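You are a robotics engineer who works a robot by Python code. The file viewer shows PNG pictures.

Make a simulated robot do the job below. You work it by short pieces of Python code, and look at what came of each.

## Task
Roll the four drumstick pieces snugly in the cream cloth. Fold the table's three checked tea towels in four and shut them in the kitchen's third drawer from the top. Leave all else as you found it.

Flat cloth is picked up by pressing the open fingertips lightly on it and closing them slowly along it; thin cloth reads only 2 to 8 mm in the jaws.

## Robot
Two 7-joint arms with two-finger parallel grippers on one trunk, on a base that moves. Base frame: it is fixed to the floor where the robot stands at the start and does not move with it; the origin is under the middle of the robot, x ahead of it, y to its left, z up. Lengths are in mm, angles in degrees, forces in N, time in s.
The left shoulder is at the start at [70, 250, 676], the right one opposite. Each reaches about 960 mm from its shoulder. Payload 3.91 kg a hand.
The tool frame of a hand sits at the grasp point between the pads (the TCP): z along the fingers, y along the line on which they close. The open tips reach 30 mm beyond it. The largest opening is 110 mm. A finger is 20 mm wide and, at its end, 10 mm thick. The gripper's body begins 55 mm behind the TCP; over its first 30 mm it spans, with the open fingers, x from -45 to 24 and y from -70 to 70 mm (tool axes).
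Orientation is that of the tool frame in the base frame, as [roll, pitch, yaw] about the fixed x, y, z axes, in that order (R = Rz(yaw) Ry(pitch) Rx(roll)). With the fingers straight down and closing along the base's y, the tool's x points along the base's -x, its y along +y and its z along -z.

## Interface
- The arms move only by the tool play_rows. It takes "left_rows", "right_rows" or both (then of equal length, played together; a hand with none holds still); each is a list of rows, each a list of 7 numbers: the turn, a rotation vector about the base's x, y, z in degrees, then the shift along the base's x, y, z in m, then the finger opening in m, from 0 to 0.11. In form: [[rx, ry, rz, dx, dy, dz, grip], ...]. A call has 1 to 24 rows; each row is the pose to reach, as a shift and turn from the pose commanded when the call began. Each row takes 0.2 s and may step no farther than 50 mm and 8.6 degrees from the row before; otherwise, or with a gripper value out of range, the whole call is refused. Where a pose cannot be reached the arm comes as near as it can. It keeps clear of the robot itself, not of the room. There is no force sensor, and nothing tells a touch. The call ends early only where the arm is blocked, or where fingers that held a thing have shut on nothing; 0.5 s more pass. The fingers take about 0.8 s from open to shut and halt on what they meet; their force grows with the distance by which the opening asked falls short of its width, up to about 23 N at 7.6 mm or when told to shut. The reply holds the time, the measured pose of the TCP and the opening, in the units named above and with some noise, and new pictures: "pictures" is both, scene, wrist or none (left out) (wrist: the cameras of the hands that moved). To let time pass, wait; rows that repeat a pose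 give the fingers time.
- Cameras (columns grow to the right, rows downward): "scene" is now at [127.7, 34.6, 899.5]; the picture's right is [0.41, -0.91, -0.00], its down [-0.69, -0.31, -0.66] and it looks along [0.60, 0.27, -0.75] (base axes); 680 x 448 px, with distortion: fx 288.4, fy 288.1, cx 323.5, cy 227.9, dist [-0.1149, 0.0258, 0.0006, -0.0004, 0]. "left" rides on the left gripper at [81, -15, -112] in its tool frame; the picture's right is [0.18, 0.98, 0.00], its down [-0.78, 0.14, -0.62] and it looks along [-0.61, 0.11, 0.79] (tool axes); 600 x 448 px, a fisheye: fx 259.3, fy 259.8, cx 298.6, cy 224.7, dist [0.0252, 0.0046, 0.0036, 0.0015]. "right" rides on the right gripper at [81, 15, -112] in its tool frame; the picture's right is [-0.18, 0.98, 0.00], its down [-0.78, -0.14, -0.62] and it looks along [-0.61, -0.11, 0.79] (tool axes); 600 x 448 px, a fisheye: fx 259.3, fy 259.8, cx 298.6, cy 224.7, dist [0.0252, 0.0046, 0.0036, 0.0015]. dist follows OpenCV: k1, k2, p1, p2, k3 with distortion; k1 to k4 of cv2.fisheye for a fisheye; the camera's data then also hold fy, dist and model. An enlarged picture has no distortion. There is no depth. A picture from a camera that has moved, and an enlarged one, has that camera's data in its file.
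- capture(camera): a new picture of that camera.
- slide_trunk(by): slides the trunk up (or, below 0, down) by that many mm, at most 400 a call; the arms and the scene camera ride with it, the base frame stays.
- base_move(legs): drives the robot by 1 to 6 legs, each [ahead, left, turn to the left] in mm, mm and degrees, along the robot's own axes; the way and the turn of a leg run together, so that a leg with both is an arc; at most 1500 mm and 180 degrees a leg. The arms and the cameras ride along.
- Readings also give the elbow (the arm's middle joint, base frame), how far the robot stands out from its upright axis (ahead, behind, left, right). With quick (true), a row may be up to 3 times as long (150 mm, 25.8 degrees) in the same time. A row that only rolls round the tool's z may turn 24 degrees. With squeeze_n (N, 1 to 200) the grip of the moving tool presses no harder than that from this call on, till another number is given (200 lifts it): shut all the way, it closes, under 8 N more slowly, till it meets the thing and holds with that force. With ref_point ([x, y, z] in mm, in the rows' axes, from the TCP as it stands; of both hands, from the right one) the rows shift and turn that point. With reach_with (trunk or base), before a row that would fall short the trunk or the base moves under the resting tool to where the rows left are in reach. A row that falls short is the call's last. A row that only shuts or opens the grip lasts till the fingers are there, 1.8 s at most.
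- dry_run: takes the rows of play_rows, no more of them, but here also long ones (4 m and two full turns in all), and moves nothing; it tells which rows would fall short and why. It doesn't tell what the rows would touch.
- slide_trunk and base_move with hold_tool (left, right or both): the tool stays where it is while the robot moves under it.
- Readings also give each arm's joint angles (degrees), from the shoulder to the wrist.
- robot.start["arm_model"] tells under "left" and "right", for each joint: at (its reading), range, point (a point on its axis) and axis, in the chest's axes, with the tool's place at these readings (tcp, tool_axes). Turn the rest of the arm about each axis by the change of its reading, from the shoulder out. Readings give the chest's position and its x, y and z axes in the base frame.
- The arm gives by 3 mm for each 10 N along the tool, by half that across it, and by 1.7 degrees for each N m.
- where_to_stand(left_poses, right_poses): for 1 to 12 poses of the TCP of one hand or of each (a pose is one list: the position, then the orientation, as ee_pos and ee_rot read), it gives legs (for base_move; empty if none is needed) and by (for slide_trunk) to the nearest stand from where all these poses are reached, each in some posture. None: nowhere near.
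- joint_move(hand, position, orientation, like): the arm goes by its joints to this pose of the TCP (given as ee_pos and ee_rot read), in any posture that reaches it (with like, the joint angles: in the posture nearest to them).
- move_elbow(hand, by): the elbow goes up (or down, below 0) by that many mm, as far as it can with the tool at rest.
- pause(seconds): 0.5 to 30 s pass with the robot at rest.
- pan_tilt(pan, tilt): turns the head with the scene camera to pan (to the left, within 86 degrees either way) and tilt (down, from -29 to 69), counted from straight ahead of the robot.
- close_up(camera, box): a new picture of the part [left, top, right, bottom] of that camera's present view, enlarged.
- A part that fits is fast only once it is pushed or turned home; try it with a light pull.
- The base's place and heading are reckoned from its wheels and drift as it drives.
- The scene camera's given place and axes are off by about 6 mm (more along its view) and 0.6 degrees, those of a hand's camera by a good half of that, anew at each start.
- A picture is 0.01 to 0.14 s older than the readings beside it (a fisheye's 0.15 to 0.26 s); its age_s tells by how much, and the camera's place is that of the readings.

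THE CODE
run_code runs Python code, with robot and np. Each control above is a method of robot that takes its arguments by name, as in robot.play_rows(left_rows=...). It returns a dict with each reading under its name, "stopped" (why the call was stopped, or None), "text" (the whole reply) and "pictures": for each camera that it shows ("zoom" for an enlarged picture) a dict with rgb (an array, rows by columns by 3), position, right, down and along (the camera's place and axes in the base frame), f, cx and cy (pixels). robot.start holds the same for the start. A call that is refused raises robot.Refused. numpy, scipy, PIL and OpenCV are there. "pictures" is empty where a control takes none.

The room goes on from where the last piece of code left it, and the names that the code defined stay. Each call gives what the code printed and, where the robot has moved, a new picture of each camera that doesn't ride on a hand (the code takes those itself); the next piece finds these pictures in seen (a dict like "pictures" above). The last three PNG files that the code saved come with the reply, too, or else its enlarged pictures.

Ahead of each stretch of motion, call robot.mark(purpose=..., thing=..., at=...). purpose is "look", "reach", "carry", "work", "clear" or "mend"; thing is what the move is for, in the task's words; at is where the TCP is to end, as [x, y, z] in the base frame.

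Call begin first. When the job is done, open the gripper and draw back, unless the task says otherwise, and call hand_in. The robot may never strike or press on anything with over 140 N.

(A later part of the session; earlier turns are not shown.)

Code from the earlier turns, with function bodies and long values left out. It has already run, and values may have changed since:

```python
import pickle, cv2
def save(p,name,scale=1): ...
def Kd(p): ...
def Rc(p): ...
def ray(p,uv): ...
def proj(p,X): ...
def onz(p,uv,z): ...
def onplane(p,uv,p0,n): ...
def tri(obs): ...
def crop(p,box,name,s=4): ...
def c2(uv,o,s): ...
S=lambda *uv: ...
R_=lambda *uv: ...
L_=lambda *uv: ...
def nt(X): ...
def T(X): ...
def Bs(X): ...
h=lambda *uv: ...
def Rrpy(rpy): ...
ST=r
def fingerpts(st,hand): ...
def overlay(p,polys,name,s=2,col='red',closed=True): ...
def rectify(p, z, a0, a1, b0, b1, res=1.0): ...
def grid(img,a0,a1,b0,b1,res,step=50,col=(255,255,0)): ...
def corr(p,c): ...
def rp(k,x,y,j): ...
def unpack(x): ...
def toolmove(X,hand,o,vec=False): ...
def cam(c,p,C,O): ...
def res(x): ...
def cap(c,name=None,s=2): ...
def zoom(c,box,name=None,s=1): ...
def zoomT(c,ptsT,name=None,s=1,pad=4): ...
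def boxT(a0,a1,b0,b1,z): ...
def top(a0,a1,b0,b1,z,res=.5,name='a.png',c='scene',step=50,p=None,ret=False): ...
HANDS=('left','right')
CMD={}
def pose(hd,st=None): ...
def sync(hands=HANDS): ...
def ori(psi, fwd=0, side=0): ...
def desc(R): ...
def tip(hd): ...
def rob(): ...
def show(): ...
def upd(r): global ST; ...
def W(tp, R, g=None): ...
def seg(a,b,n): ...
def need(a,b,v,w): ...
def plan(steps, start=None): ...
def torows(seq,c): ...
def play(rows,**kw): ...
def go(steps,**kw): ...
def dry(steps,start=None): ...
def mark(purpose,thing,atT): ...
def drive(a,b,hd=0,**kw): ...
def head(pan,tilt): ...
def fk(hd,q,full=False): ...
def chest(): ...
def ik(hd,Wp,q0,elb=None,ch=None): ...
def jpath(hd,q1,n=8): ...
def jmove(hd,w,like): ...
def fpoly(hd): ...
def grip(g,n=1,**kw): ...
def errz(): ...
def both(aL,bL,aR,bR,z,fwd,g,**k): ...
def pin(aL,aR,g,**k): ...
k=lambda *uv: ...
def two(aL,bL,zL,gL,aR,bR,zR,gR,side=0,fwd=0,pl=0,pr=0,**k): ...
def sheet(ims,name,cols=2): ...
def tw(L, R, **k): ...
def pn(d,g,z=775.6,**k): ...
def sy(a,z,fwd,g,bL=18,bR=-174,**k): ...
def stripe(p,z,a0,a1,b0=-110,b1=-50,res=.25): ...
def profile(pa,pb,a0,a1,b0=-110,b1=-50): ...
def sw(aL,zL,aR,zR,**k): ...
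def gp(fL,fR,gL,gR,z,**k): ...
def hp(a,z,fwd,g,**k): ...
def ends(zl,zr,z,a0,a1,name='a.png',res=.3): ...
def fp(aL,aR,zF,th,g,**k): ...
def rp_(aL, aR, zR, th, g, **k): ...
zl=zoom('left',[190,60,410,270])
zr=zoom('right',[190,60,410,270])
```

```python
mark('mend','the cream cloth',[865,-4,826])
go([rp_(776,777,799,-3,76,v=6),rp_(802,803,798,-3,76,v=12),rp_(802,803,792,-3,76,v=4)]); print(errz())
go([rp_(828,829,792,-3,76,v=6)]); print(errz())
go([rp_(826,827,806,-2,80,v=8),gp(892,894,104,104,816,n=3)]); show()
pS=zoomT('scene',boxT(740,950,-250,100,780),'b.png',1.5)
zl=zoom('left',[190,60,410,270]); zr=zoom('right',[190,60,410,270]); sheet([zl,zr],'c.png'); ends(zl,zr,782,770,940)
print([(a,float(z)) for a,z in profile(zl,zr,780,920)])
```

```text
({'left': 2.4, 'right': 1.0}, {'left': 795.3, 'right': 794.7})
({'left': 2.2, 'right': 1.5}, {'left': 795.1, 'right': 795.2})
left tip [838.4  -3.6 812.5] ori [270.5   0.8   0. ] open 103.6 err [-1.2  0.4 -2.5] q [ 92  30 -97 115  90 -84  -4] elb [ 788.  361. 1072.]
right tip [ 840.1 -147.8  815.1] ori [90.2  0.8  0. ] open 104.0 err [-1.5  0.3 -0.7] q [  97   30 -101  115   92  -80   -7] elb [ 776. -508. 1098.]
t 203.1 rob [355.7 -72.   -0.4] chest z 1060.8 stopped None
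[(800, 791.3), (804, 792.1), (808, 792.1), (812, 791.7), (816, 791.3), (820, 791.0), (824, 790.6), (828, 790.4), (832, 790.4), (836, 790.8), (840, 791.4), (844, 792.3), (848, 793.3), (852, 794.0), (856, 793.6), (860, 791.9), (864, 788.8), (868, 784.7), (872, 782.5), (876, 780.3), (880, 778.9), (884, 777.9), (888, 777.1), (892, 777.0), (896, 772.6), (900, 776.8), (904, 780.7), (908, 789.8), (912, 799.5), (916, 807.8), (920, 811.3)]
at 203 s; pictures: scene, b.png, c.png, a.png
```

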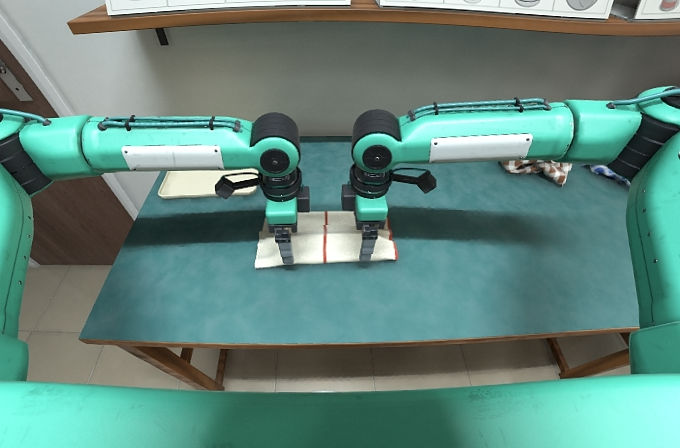

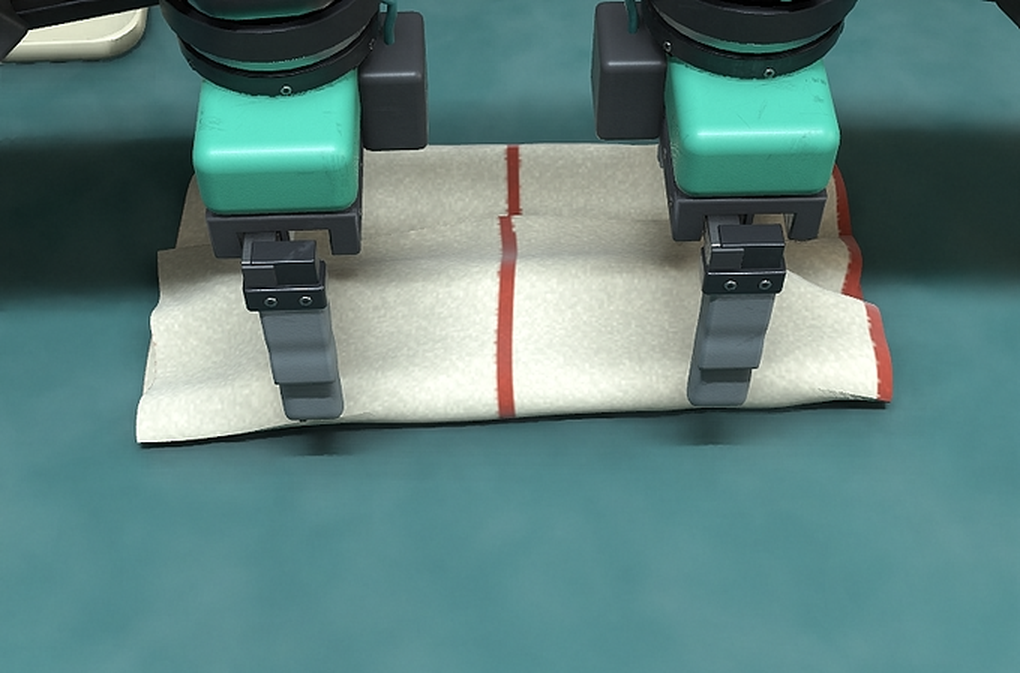

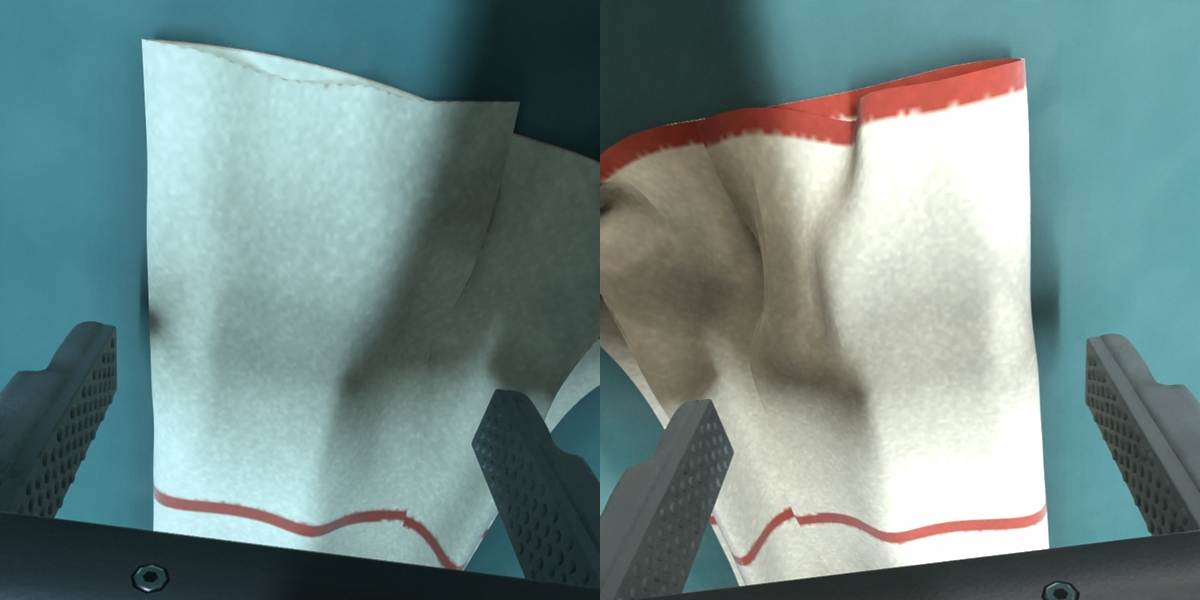

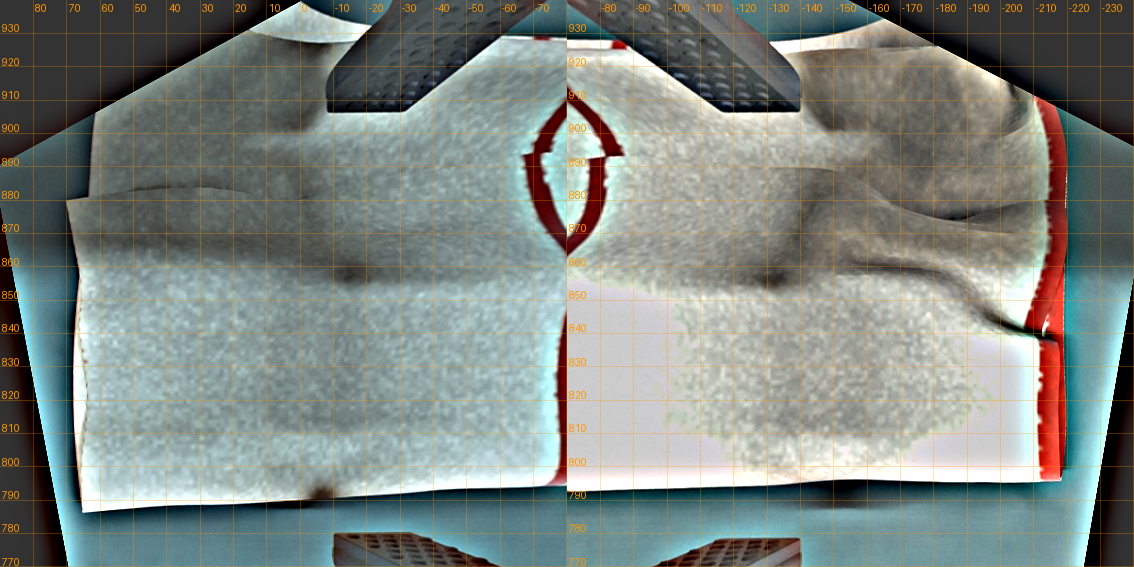

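```python
def maxerr(): return max(abs(pose(hd)[0][2]-CMD[hd][0][2]) for hd in HANDS)
mark('work','the cream cloth',[815,-4,811])
go([gp(869,869,92,92,800,v=12),gp(868,868,92,92,789.5,v=6)]); print(errz())
if maxerr()<2.4:
    go([gp(867,867,90,90,782,v=5),gp(849,850,76,76,782,v=5)]); show()
pS=zoomT('scene',boxT(740,950,-250,100,780),'b.png',1.5)
zl=zoom('left',[190,60,410,270]); zr=zoom('right',[190,60,410,270]); ends(zl,zr,782,750,900)
```

```text
({'left': -2.4, 'right': 3.1}, {'left': 786.1, 'right': 792.4})
at 205 s; pictures: scene, b.png, a.png
```

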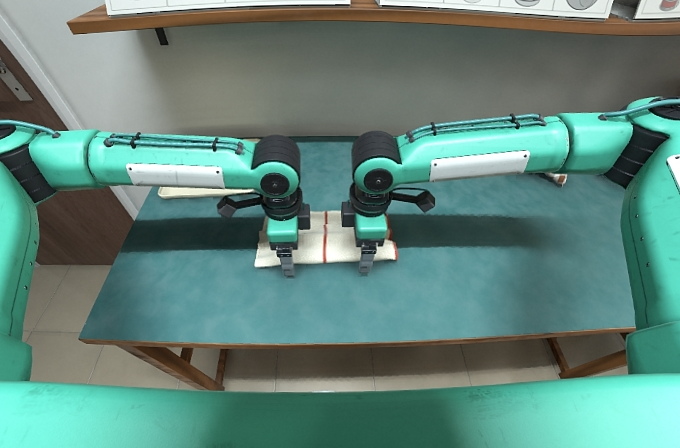

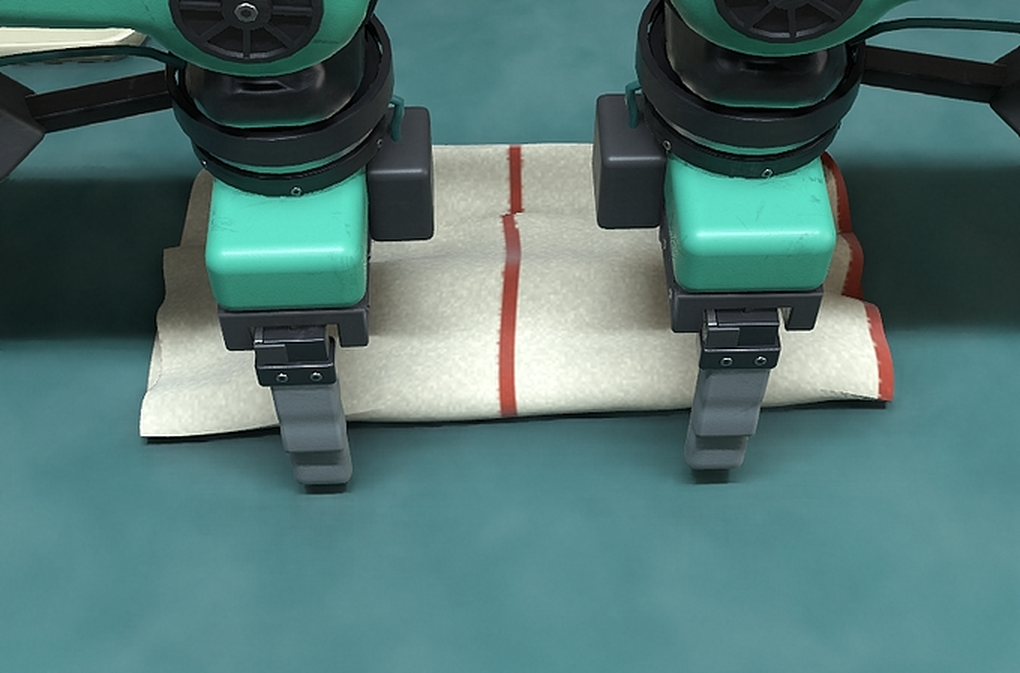

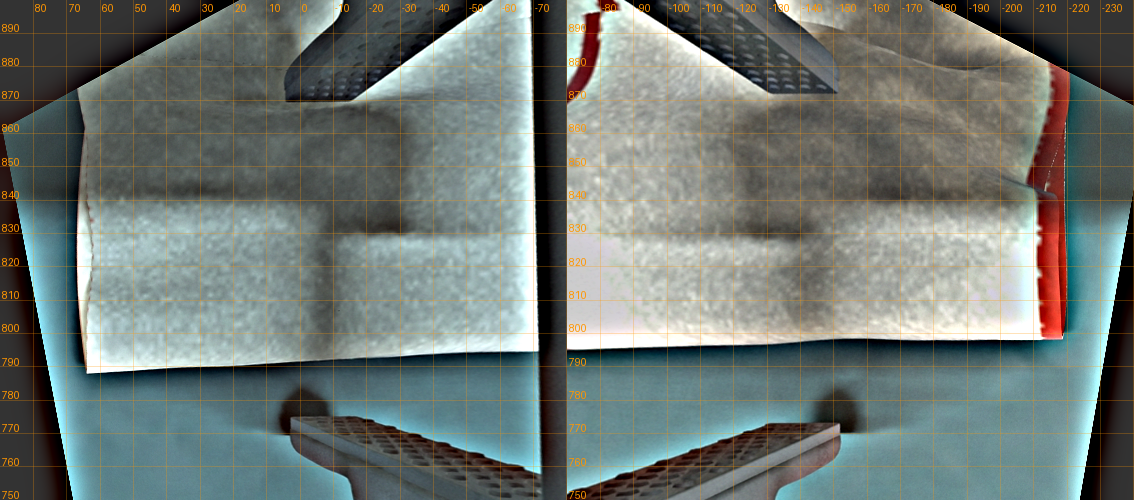

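```python
import inspect
show()
ps=zoomT('scene',boxT(760,960,-240,90,785),'a.png')
pl=cap('left'); pr=cap('right')
sheet([pl,pr],'b.png')
zl=zoomT('left',boxT(770,950,-120,90,785)); zr=zoomT('right',boxT(770,950,-240,-40,785))
sheet([zl,zr],'c.png')
print(ST.keys())
```

```text
left tip [820.5  -3.9 786.1] ori [270.6   0.9   0. ] open 91.6 err [-1.   0.1 -2.4] q [ 90  30 -98 118  87 -83  -1] elb [ 788.  362. 1056.]
right tip [ 821.4 -147.7  792.4] ori [90.3  0.3 -0.1] open 92.1 err [-0.4  0.3  3.1] q [  95   31 -103  118   89  -79   -4] elb [ 777. -509. 1085.]
t 204.5 rob [355.8 -72.1  -0.4] chest z 1060.6 stopped None
dict_keys(['stopped', 'text', 'clock', 'left_ee_pos', 'left_ee_rot', 'left_opening', 'left_joint angles', 'left_elbow', 'right_ee_pos', 'right_ee_rot', 'right_opening', 'right_joint angles', 'right_elbow', "left joints allow a turn about the tool's z of", "right joints allow a turn about the tool's z of", 'trunk travel left (down, up)', 'robot x, y, heading', 'stands out', 'chest position', 'chest axes', 'head pan, tilt', 'pictures'])
at 205 s; pictures: a.png, b.png, c.png
```

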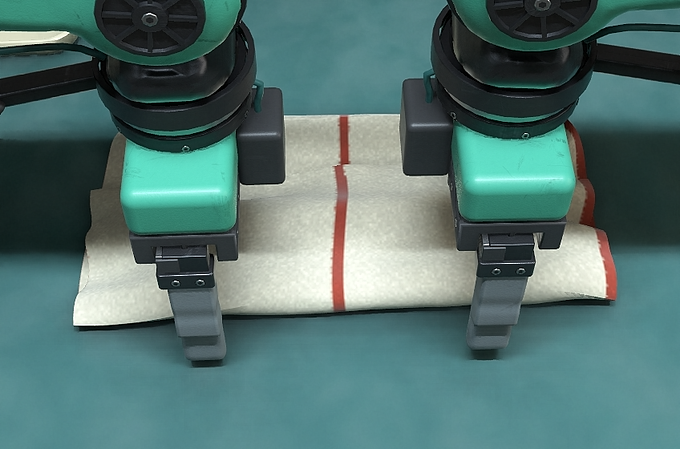

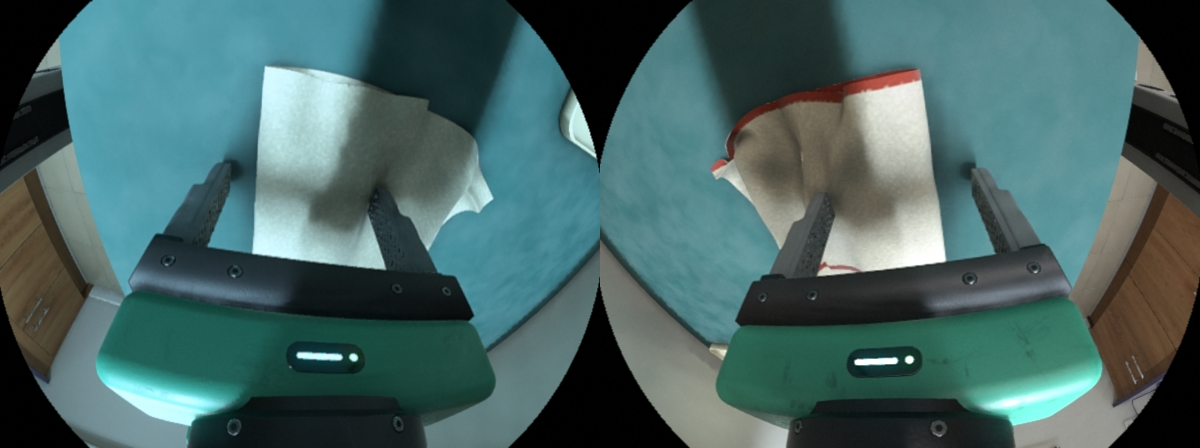

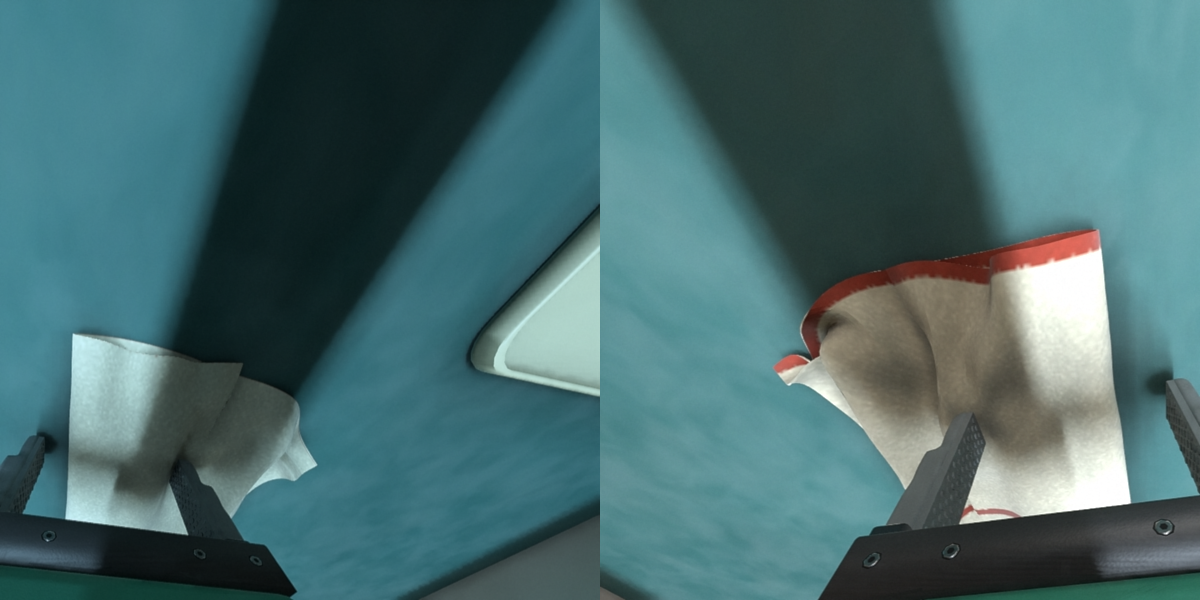

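```python
print({h_:(CMD[h_][0]+30*CMD[h_][1][:,2]).round(1) for h_ in HANDS})
sync()
mark('work','cream cloth',(830,-76,785))
def gp2(fL,fR,gL,gR,zL,zR,**k): return tw((fL-gL/2,-4,zL,-89.3,0,0,gL),(fR-gR/2,-148,zR,90.7,0,0,gR),**k)
go([gp2(868,868,92,92,788,797),gp2(870,879,92,92,788,797),gp2(870,879,92,92,786,790)])
show()
```

```text
{'left': array([822. ,  -4. , 788.5]), 'right': array([ 822. , -148. ,  789.3])}
left tip [824.7  -5.2 786.4] ori [270.6  -0.1  -0. ] open 91.5 err [ 0.6 -1.2  0.4] q [ 90  30 -98 117  86 -83  -1] elb [ 789.  361. 1057.]
right tip [ 832.1 -148.2  785.8] ori [90.8  0.8 -0.1] open 91.8 err [-0.5 -0.3 -4.2] q [  94   30 -103  116   89  -79   -6] elb [ 778. -508. 1080.]
t 205.5 rob [355.7 -72.   -0.4] chest z 1060.4 stopped None
at 206 s; pictures: scene
```

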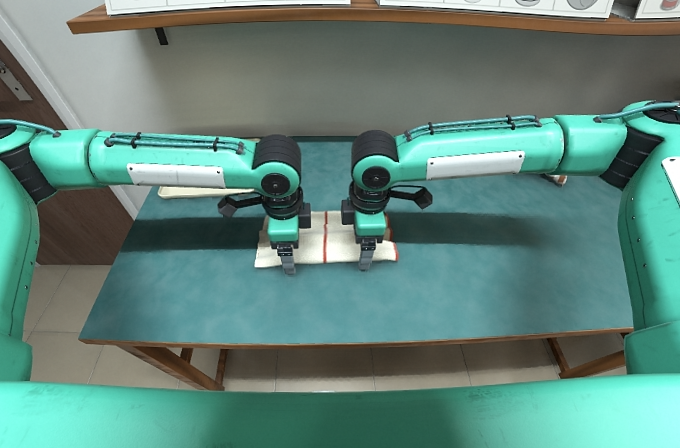

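```python
sync()
go([gp2(871,878,92,92,783,783)])
print(errz())
if maxerr()<1.5:
    go([gp2(871,878,92,92,780,780)]); print(errz())
show()
zl=zoomT('left',boxT(780,950,-60,80,785)); zr=zoomT('right',boxT(780,950,-235,-90,785))
sheet([zl,zr],'c.png')
```

```text
({'left': 0.1, 'right': 1.0}, {'left': 783.1, 'right': 784.0})
({'left': 0.2, 'right': 0.3}, {'left': 780.2, 'right': 780.3})
left tip [824.7  -3.6 780.2] ori [270.6  -0.1  -0. ] open 91.5 err [-0.4  0.4  0.2] q [ 89  30 -99 117  85 -82  -1] elb [ 788.  363. 1053.]
right tip [ 832.1 -148.1  780.3] ori [90.8 -0.4  0.2] open 91.8 err [-0.1  0.   0.3] q [  94   30 -103  116   87  -78   -5] elb [ 779. -506. 1078.]
t 206.9 rob [355.8 -72.1  -0.4] chest z 1060.4 stopped None
at 207 s; pictures: scene, c.png
```

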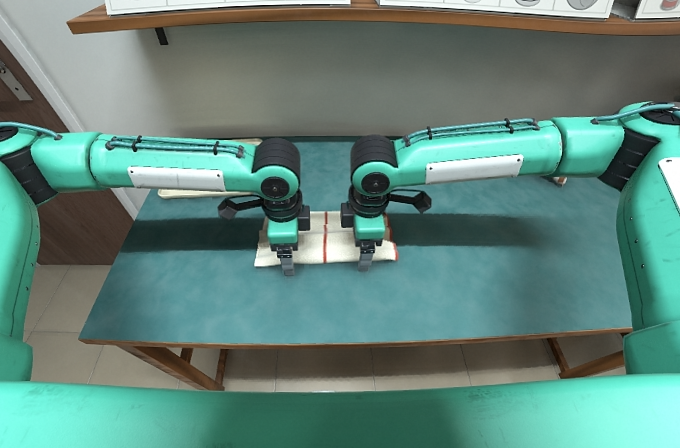

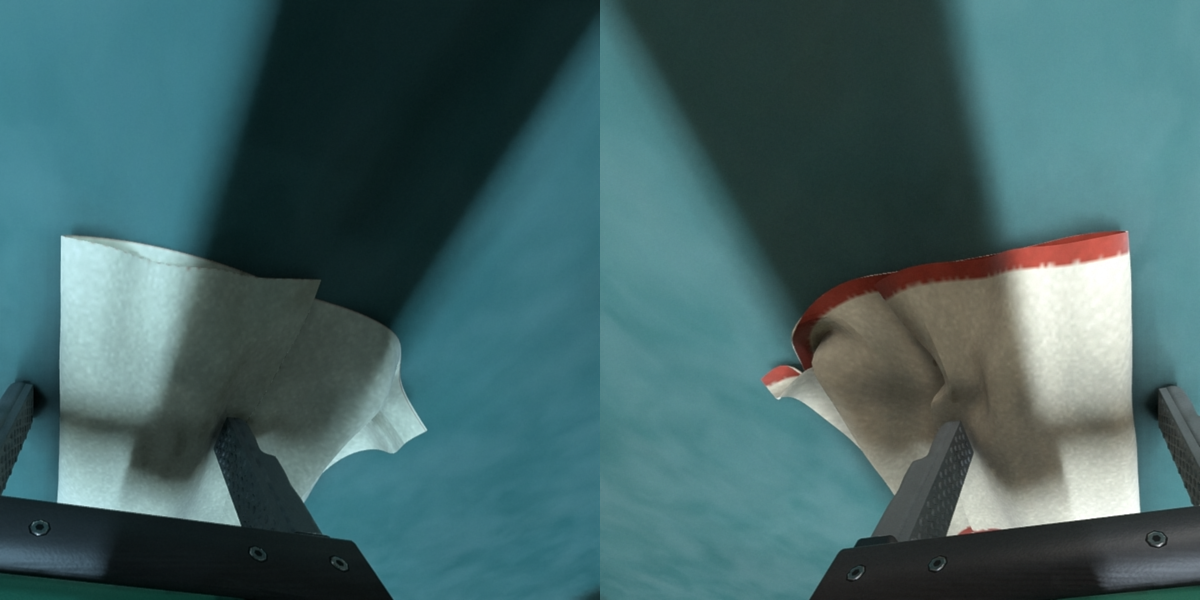

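```python
go([gp2(857,859,68,68,780.5,780.5,n=5)],squeeze_n=10)
show()
def look2(a0=770,a1=950,name='c.png'):
    global zl,zr
    zl=zoomT('left',boxT(a0,a1,-60,80,785)); zr=zoomT('right',boxT(a0,a1,-235,-90,785))
    sheet([zl,zr],name)
look2()
ps=zoomT('scene',boxT(760,960,-240,90,785),'a.png')
ends(zl,zr,780,770,950,'b.png')
```

```text
left tip [822.9  -3.5 780.4] ori [270.5   0.1   0. ] open 68.1 err [-0.   0.5 -0.1] q [ 89  30 -98 118  85 -82  -1] elb [ 788.  363. 1053.]
right tip [ 824.8 -147.7  781.5] ori [90.8 -0.3  0.2] open 68.1 err [-0.3  0.4  1. ] q [  94   30 -103  118   87  -79   -4] elb [ 778. -508. 1078.]
t 208.3 rob [355.8 -72.1  -0.4] chest z 1060.4 stopped None
at 208 s; pictures: scene, c.png, a.png, b.png
```

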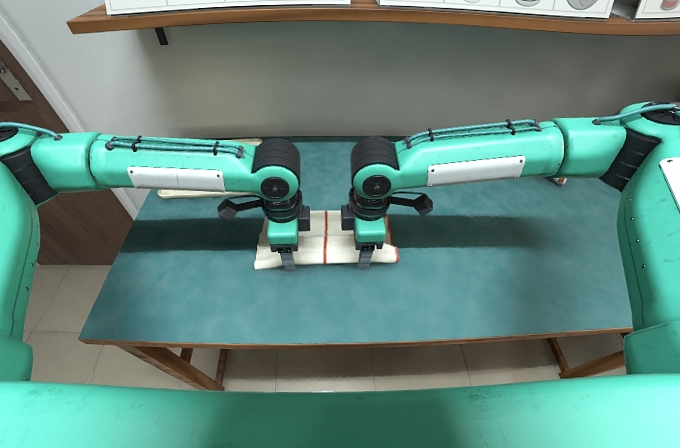

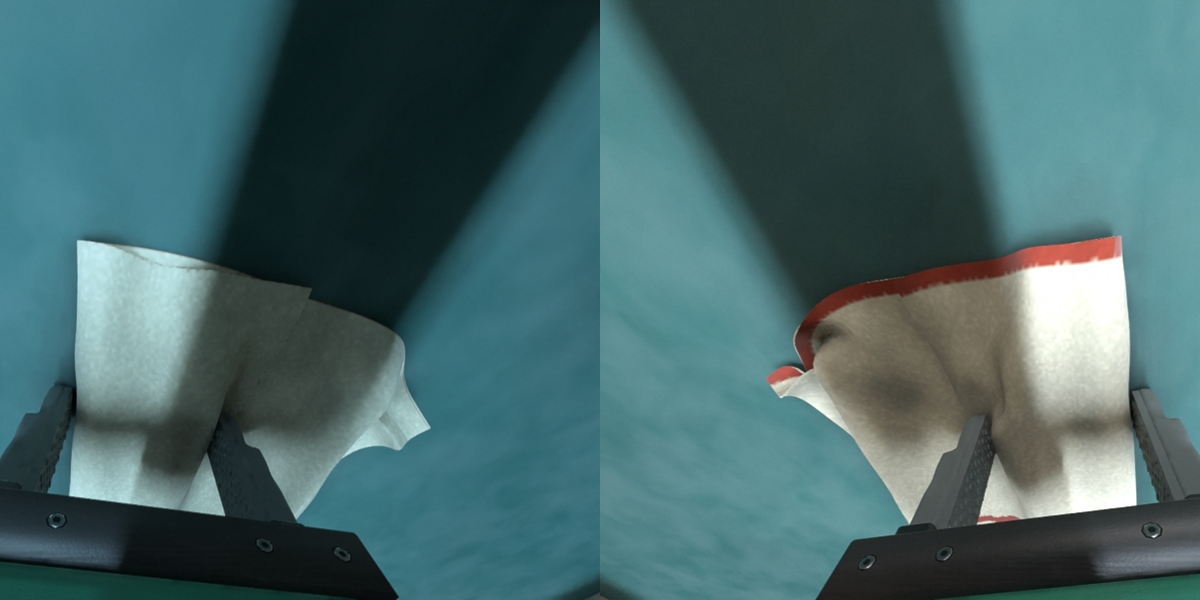

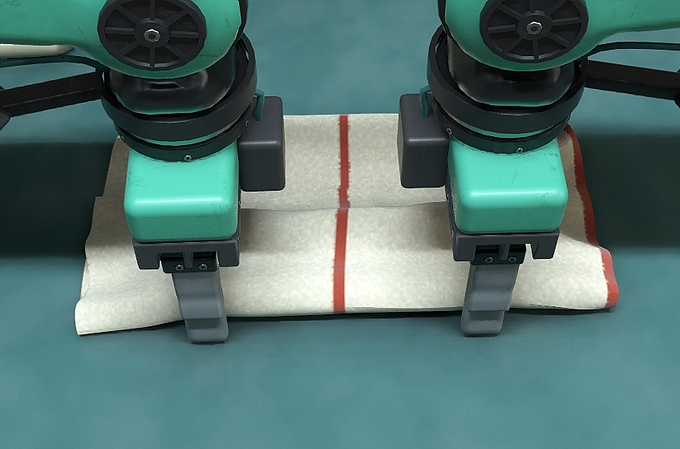

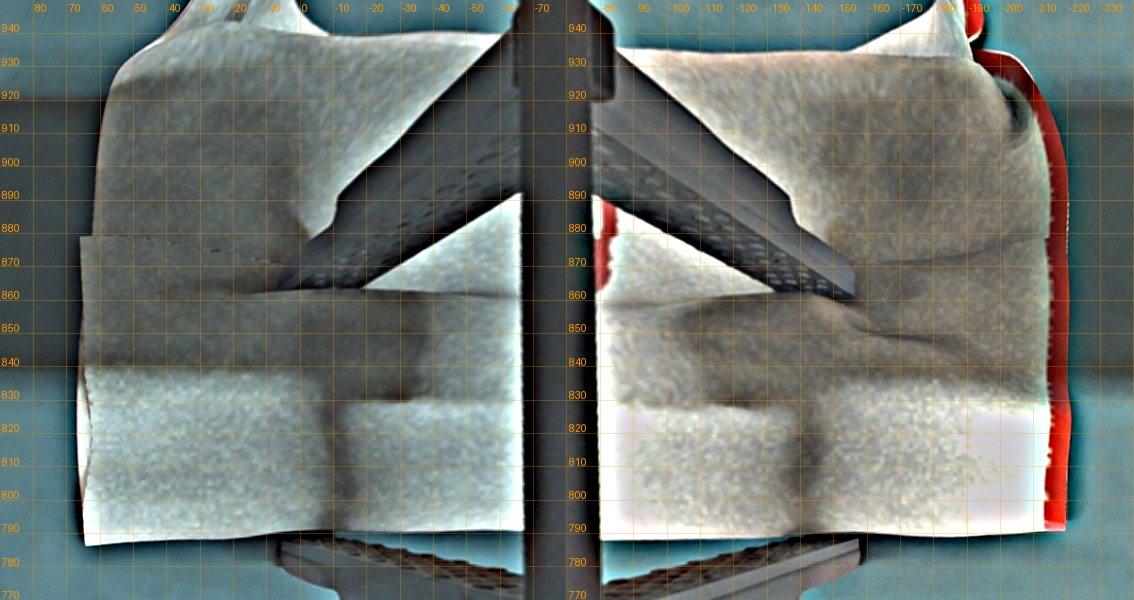

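```python
def enh(p,s=2.2):
    f=p['rgb'].astype(np.float32); m=cv2.GaussianBlur(f,(0,0),25); return np.clip(128+(f-m)*s+(m-128)*.6,0,255).astype(np.uint8)
z1=zoomT('left',boxT(835,890,-60,70,785)); z2=zoomT('right',boxT(835,890,-225,-100,785))
sheet([enh(z1),enh(z2)],'a.png')
z3=zoomT('scene',boxT(820,900,-125,-30,788)); 
sheet([enh(z3)],'b.png')
print(profile(zl,zr,790,935) )
```

```text
[]
at 208 s; pictures: a.png, b.png
```

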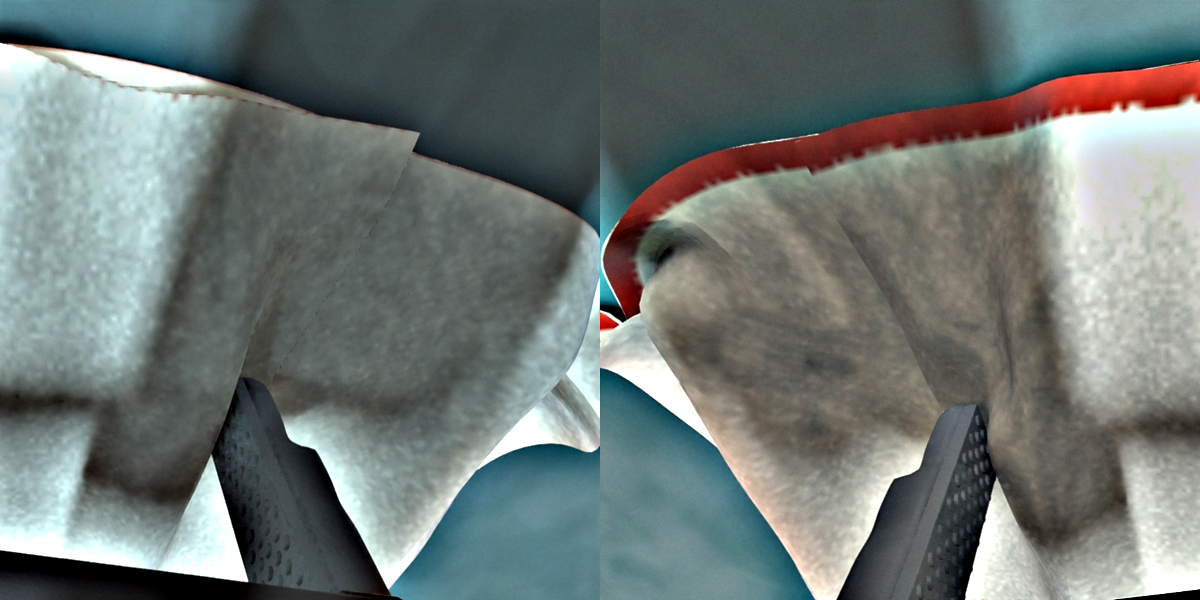

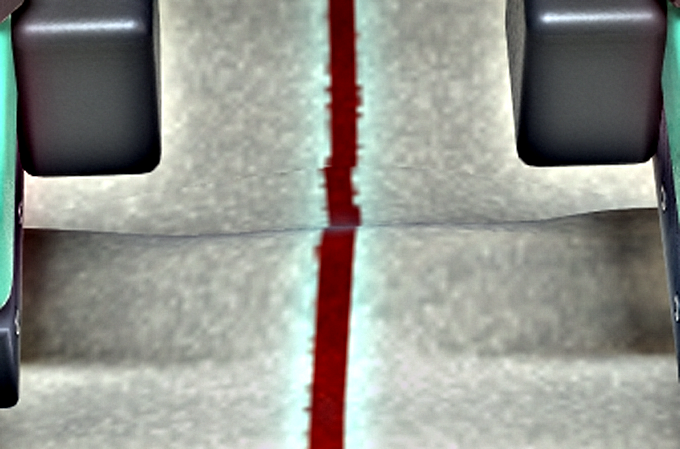

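```python
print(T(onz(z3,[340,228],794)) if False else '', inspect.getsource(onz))
go([gp2(851,852.5,62,62,780.3,780.3,n=3)],squeeze_n=10)
show()
look2()
ps=zoomT('scene',boxT(760,960,-240,90,785),'a.png')
ends(zl,zr,779,770,950,'b.png')
```

```text
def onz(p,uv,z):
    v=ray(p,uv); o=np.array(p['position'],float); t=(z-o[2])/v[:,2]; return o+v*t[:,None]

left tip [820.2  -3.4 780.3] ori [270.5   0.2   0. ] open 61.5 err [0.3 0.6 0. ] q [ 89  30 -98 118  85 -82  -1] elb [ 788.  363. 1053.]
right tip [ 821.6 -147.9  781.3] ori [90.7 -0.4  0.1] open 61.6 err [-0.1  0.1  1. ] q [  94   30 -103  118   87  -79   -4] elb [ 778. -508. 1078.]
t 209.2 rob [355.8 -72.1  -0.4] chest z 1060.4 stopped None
at 209 s; pictures: scene, c.png, a.png, b.png
```

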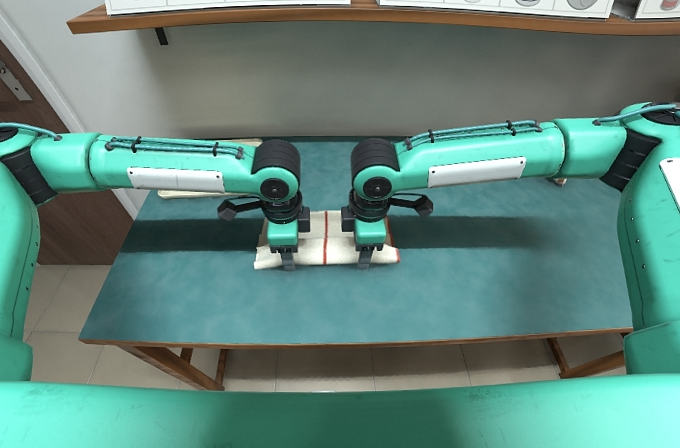

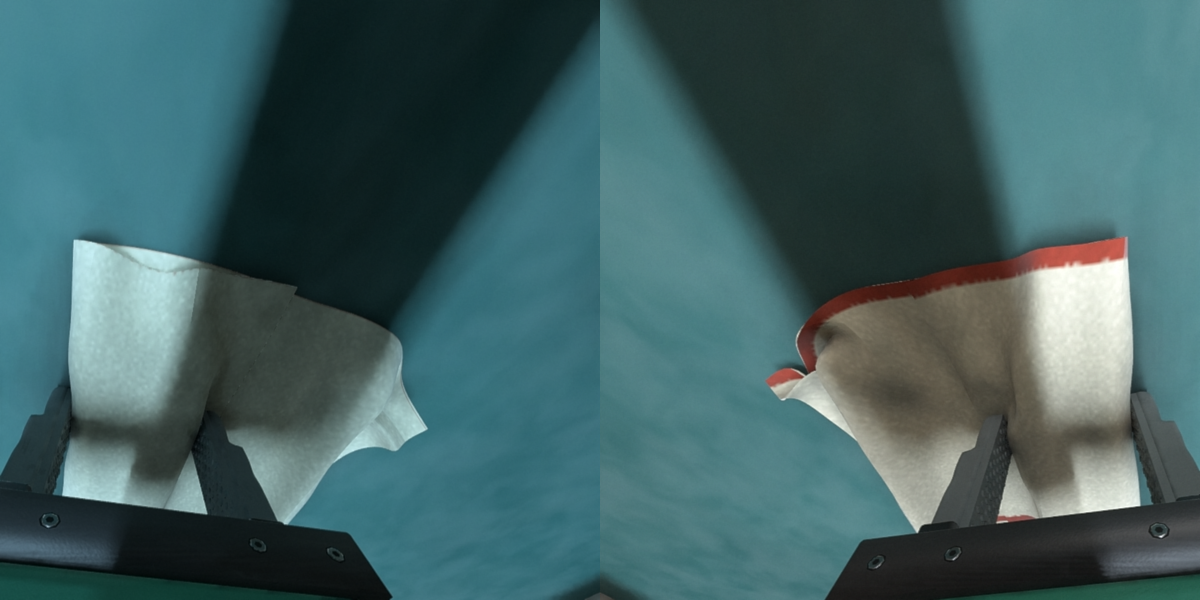

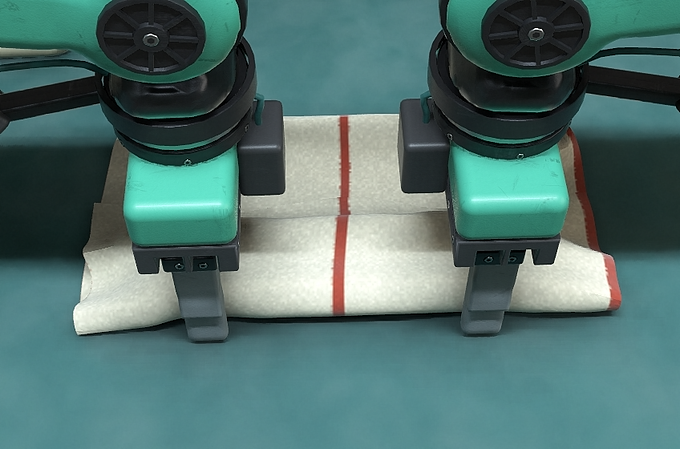

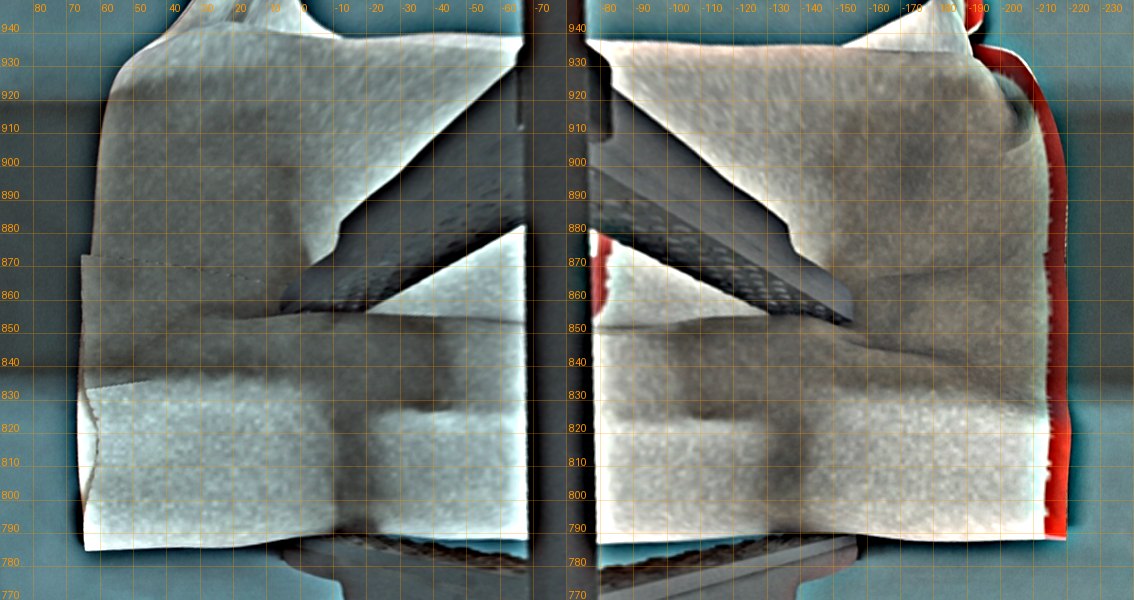

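```python
def fr1(aF,zmin,aR,zR,b,psi):
    zF=zmin
    for _ in range(5):
        th=np.arctan2(zR-zF,aF-aR); zF=zmin+max(0,9*np.sin(th))
    g=np.hypot(zR-zF,aF-aR)
    return ((aF+aR)/2,b,(zF+zR)/2,psi,np.degrees(th),0,g)
def fr(aF,zmin,aR,zR,dR=1.5,dz=0,**k): return tw(fr1(aF,zmin,aR,zR,-4,-89.3),fr1(aF+dR,zmin+dz,aR+dR,zR+dz,-148,90.7),**k)
print(fr1(863,777.6,802,791,0,0))
go([fr(856,782.5,789.5,782.5),fr(863,782,789.5,782),fr(863,777.8,789.5,779.5,n=2)],squeeze_n=10)
show()
if maxerr()<3:
    go([fr(863,777.6,792.5,783),fr(863,777.6,795.5,786.5),fr(863,777.6,799,789.3),fr(863,777.6,802,791,n=2)])
    show()
look2()
ps=zoomT('scene',boxT(760,960,-240,90,785),'a.png')
```

```text
(832.5, 0, np.float64(785.1479948349781), 0, np.float64(10.861950695628478), 0, np.float64(62.11267067036945))
left tip [825.6  -2.7 779.6] ori [270.6   0.9   0. ] open 73.5 err [-0.8  1.3  0.9] q [ 89  30 -98 117  86 -82  -2] elb [ 787.  363. 1051.]
right tip [ 827.8 -147.9  779.6] ori [90.6  0.6  0.1] open 73.6 err [-0.2  0.1  0.9] q [  93   30 -103  116   88  -79   -5] elb [ 778. -507. 1075.]
t 210.6 rob [355.7 -72.   -0.4] chest z 1060.5 stopped None
left tip [832.3  -3.1 786.3] ori [270.6  10.8  -0.1] open 61.0 err [-0.2  0.8  1.2] q [ 89  29 -97 109  97 -86 -10] elb [ 791.  356. 1047.]
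right tip [ 834.  -148.2  786.2] ori [90.9 10.5  0.1] open 62.1 err [-0.2 -0.1  1.1] q [  93   29 -102  109  100  -82  -14] elb [ 781. -501. 1072.]
t 211.8 rob [355.7 -72.   -0.4] chest z 1055.0 stopped None
at 212 s; pictures: scene, c.png, a.png
```

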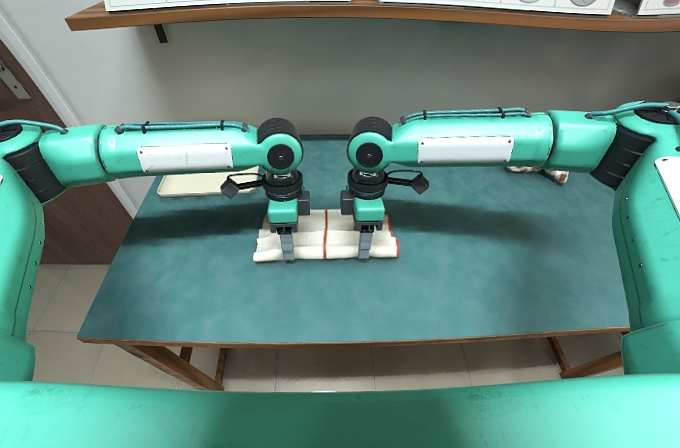

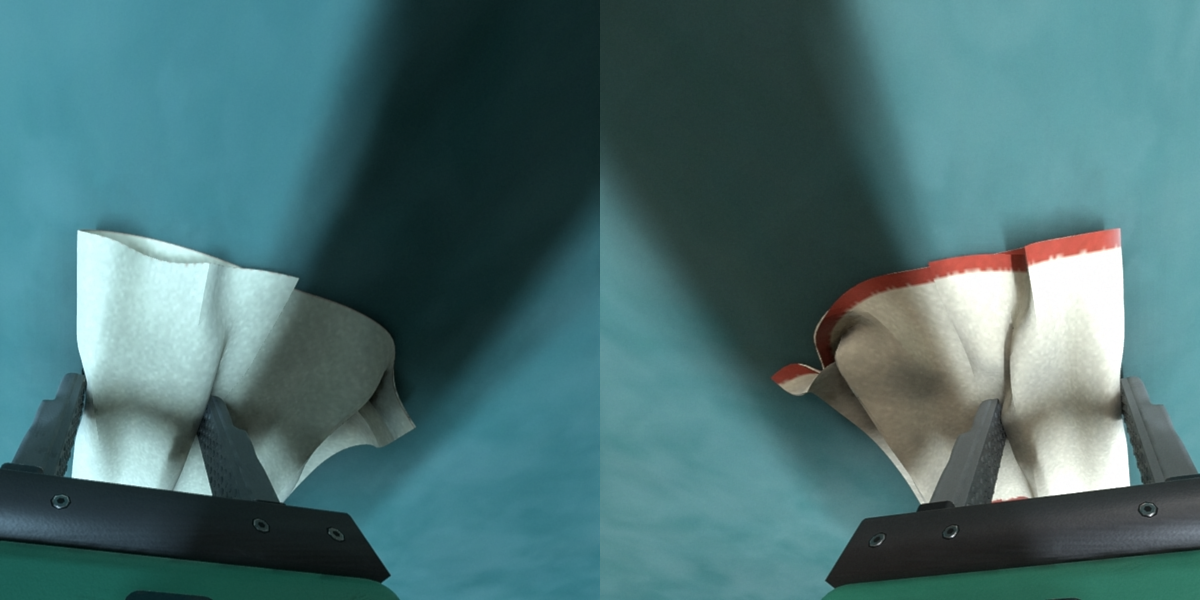

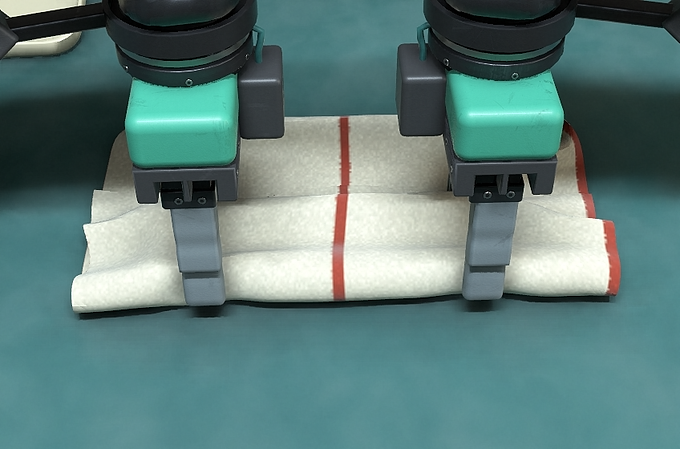

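```python
ends(zl,zr,782,780,950,'b.png')
z1=zoomT('left',boxT(835,890,-60,70,785)); z2=zoomT('right',boxT(835,890,-225,-100,785))
sheet([enh(z1),enh(z2)],'a.png')
z3=zoomT('scene',boxT(790,900,-130,-25,788)); 
sheet([enh(z3)],'c.png')
print(T(z3['position']))
```

```text
[ 491.5  -63.8 1268.3]
at 212 s; pictures: b.png, a.png, c.png
```

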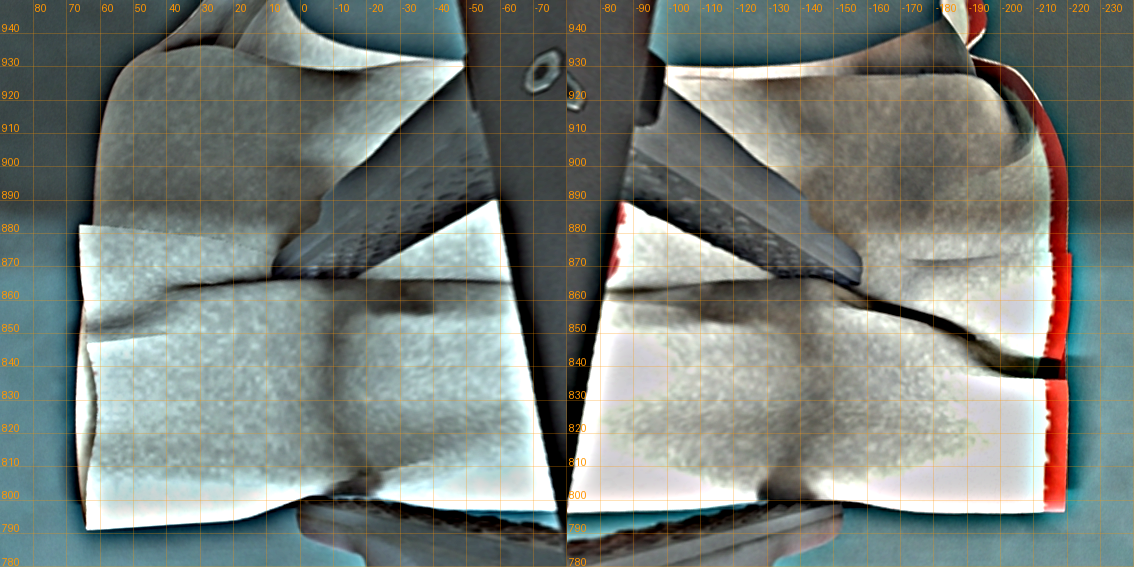

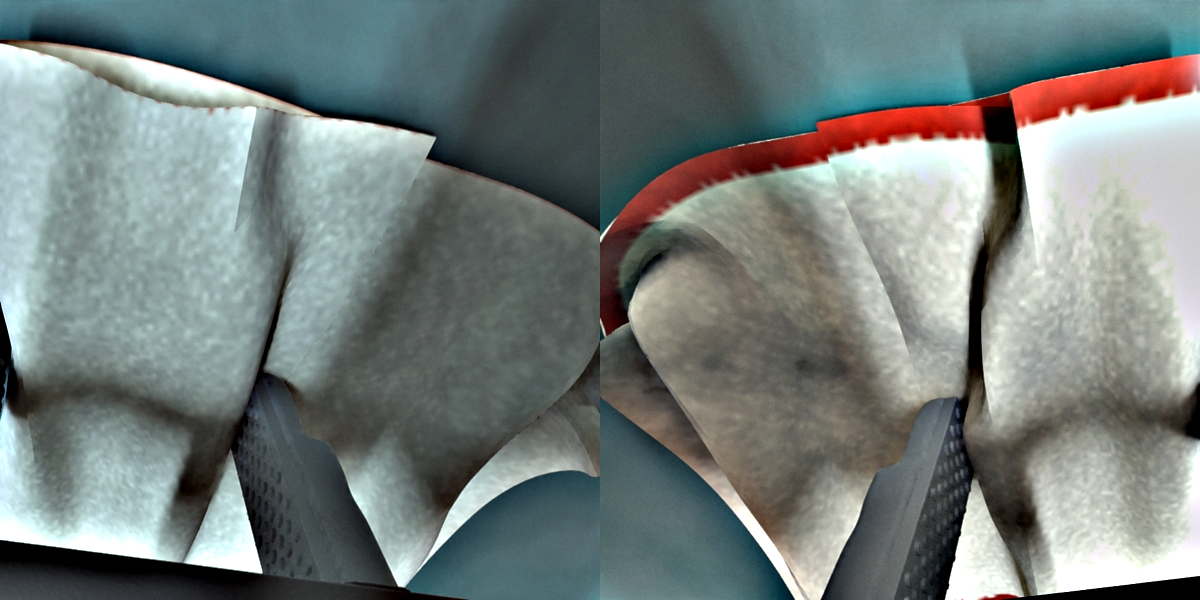

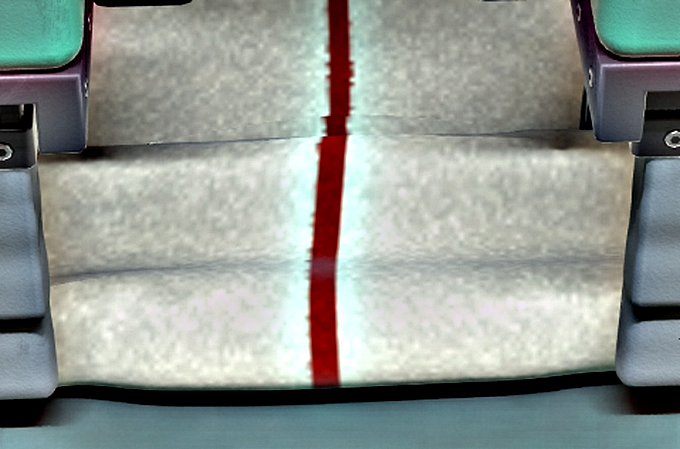

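```python
mark('reach','cream cloth',(945,-76,850))
go([fr(866,783,799,795),fr(868,806,799,815),
    tw((945,-4,850,-89.3,0,0,50),(945,-150,850,90.7,0,0,50))],squeeze_n=200)
show()
zl=zoomT('left',boxT(890,990,-30,80,785)); zr=zoomT('right',boxT(890,990,-235,-130,785))
sheet([enh(zl,1.6),enh(zr,1.6)],'c.png')
ps=zoomT('scene',boxT(780,990,-240,90,785),'a.png')
sheet([cap('left'),cap('right')],'b.png')
```

```text
left tip [944.8  -3.2 849.5] ori [270.5   0.2   0.1] open 50.2 err [-0.1  0.8 -0.5] q [ 95  27 -95  97  94 -87 -19] elb [ 798.  338. 1089.]
right tip [ 945.1 -150.2  850.7] ori [90.8 -0.1  0.2] open 50.0 err [ 0.  -0.1  0.7] q [ 98  27 -99  97  96 -84 -22] elb [ 787. -485. 1109.]
t 213.4 rob [355.7 -72.   -0.4] chest z 1058.3 stopped None
at 213 s; pictures: scene, c.png, a.png, b.png
```

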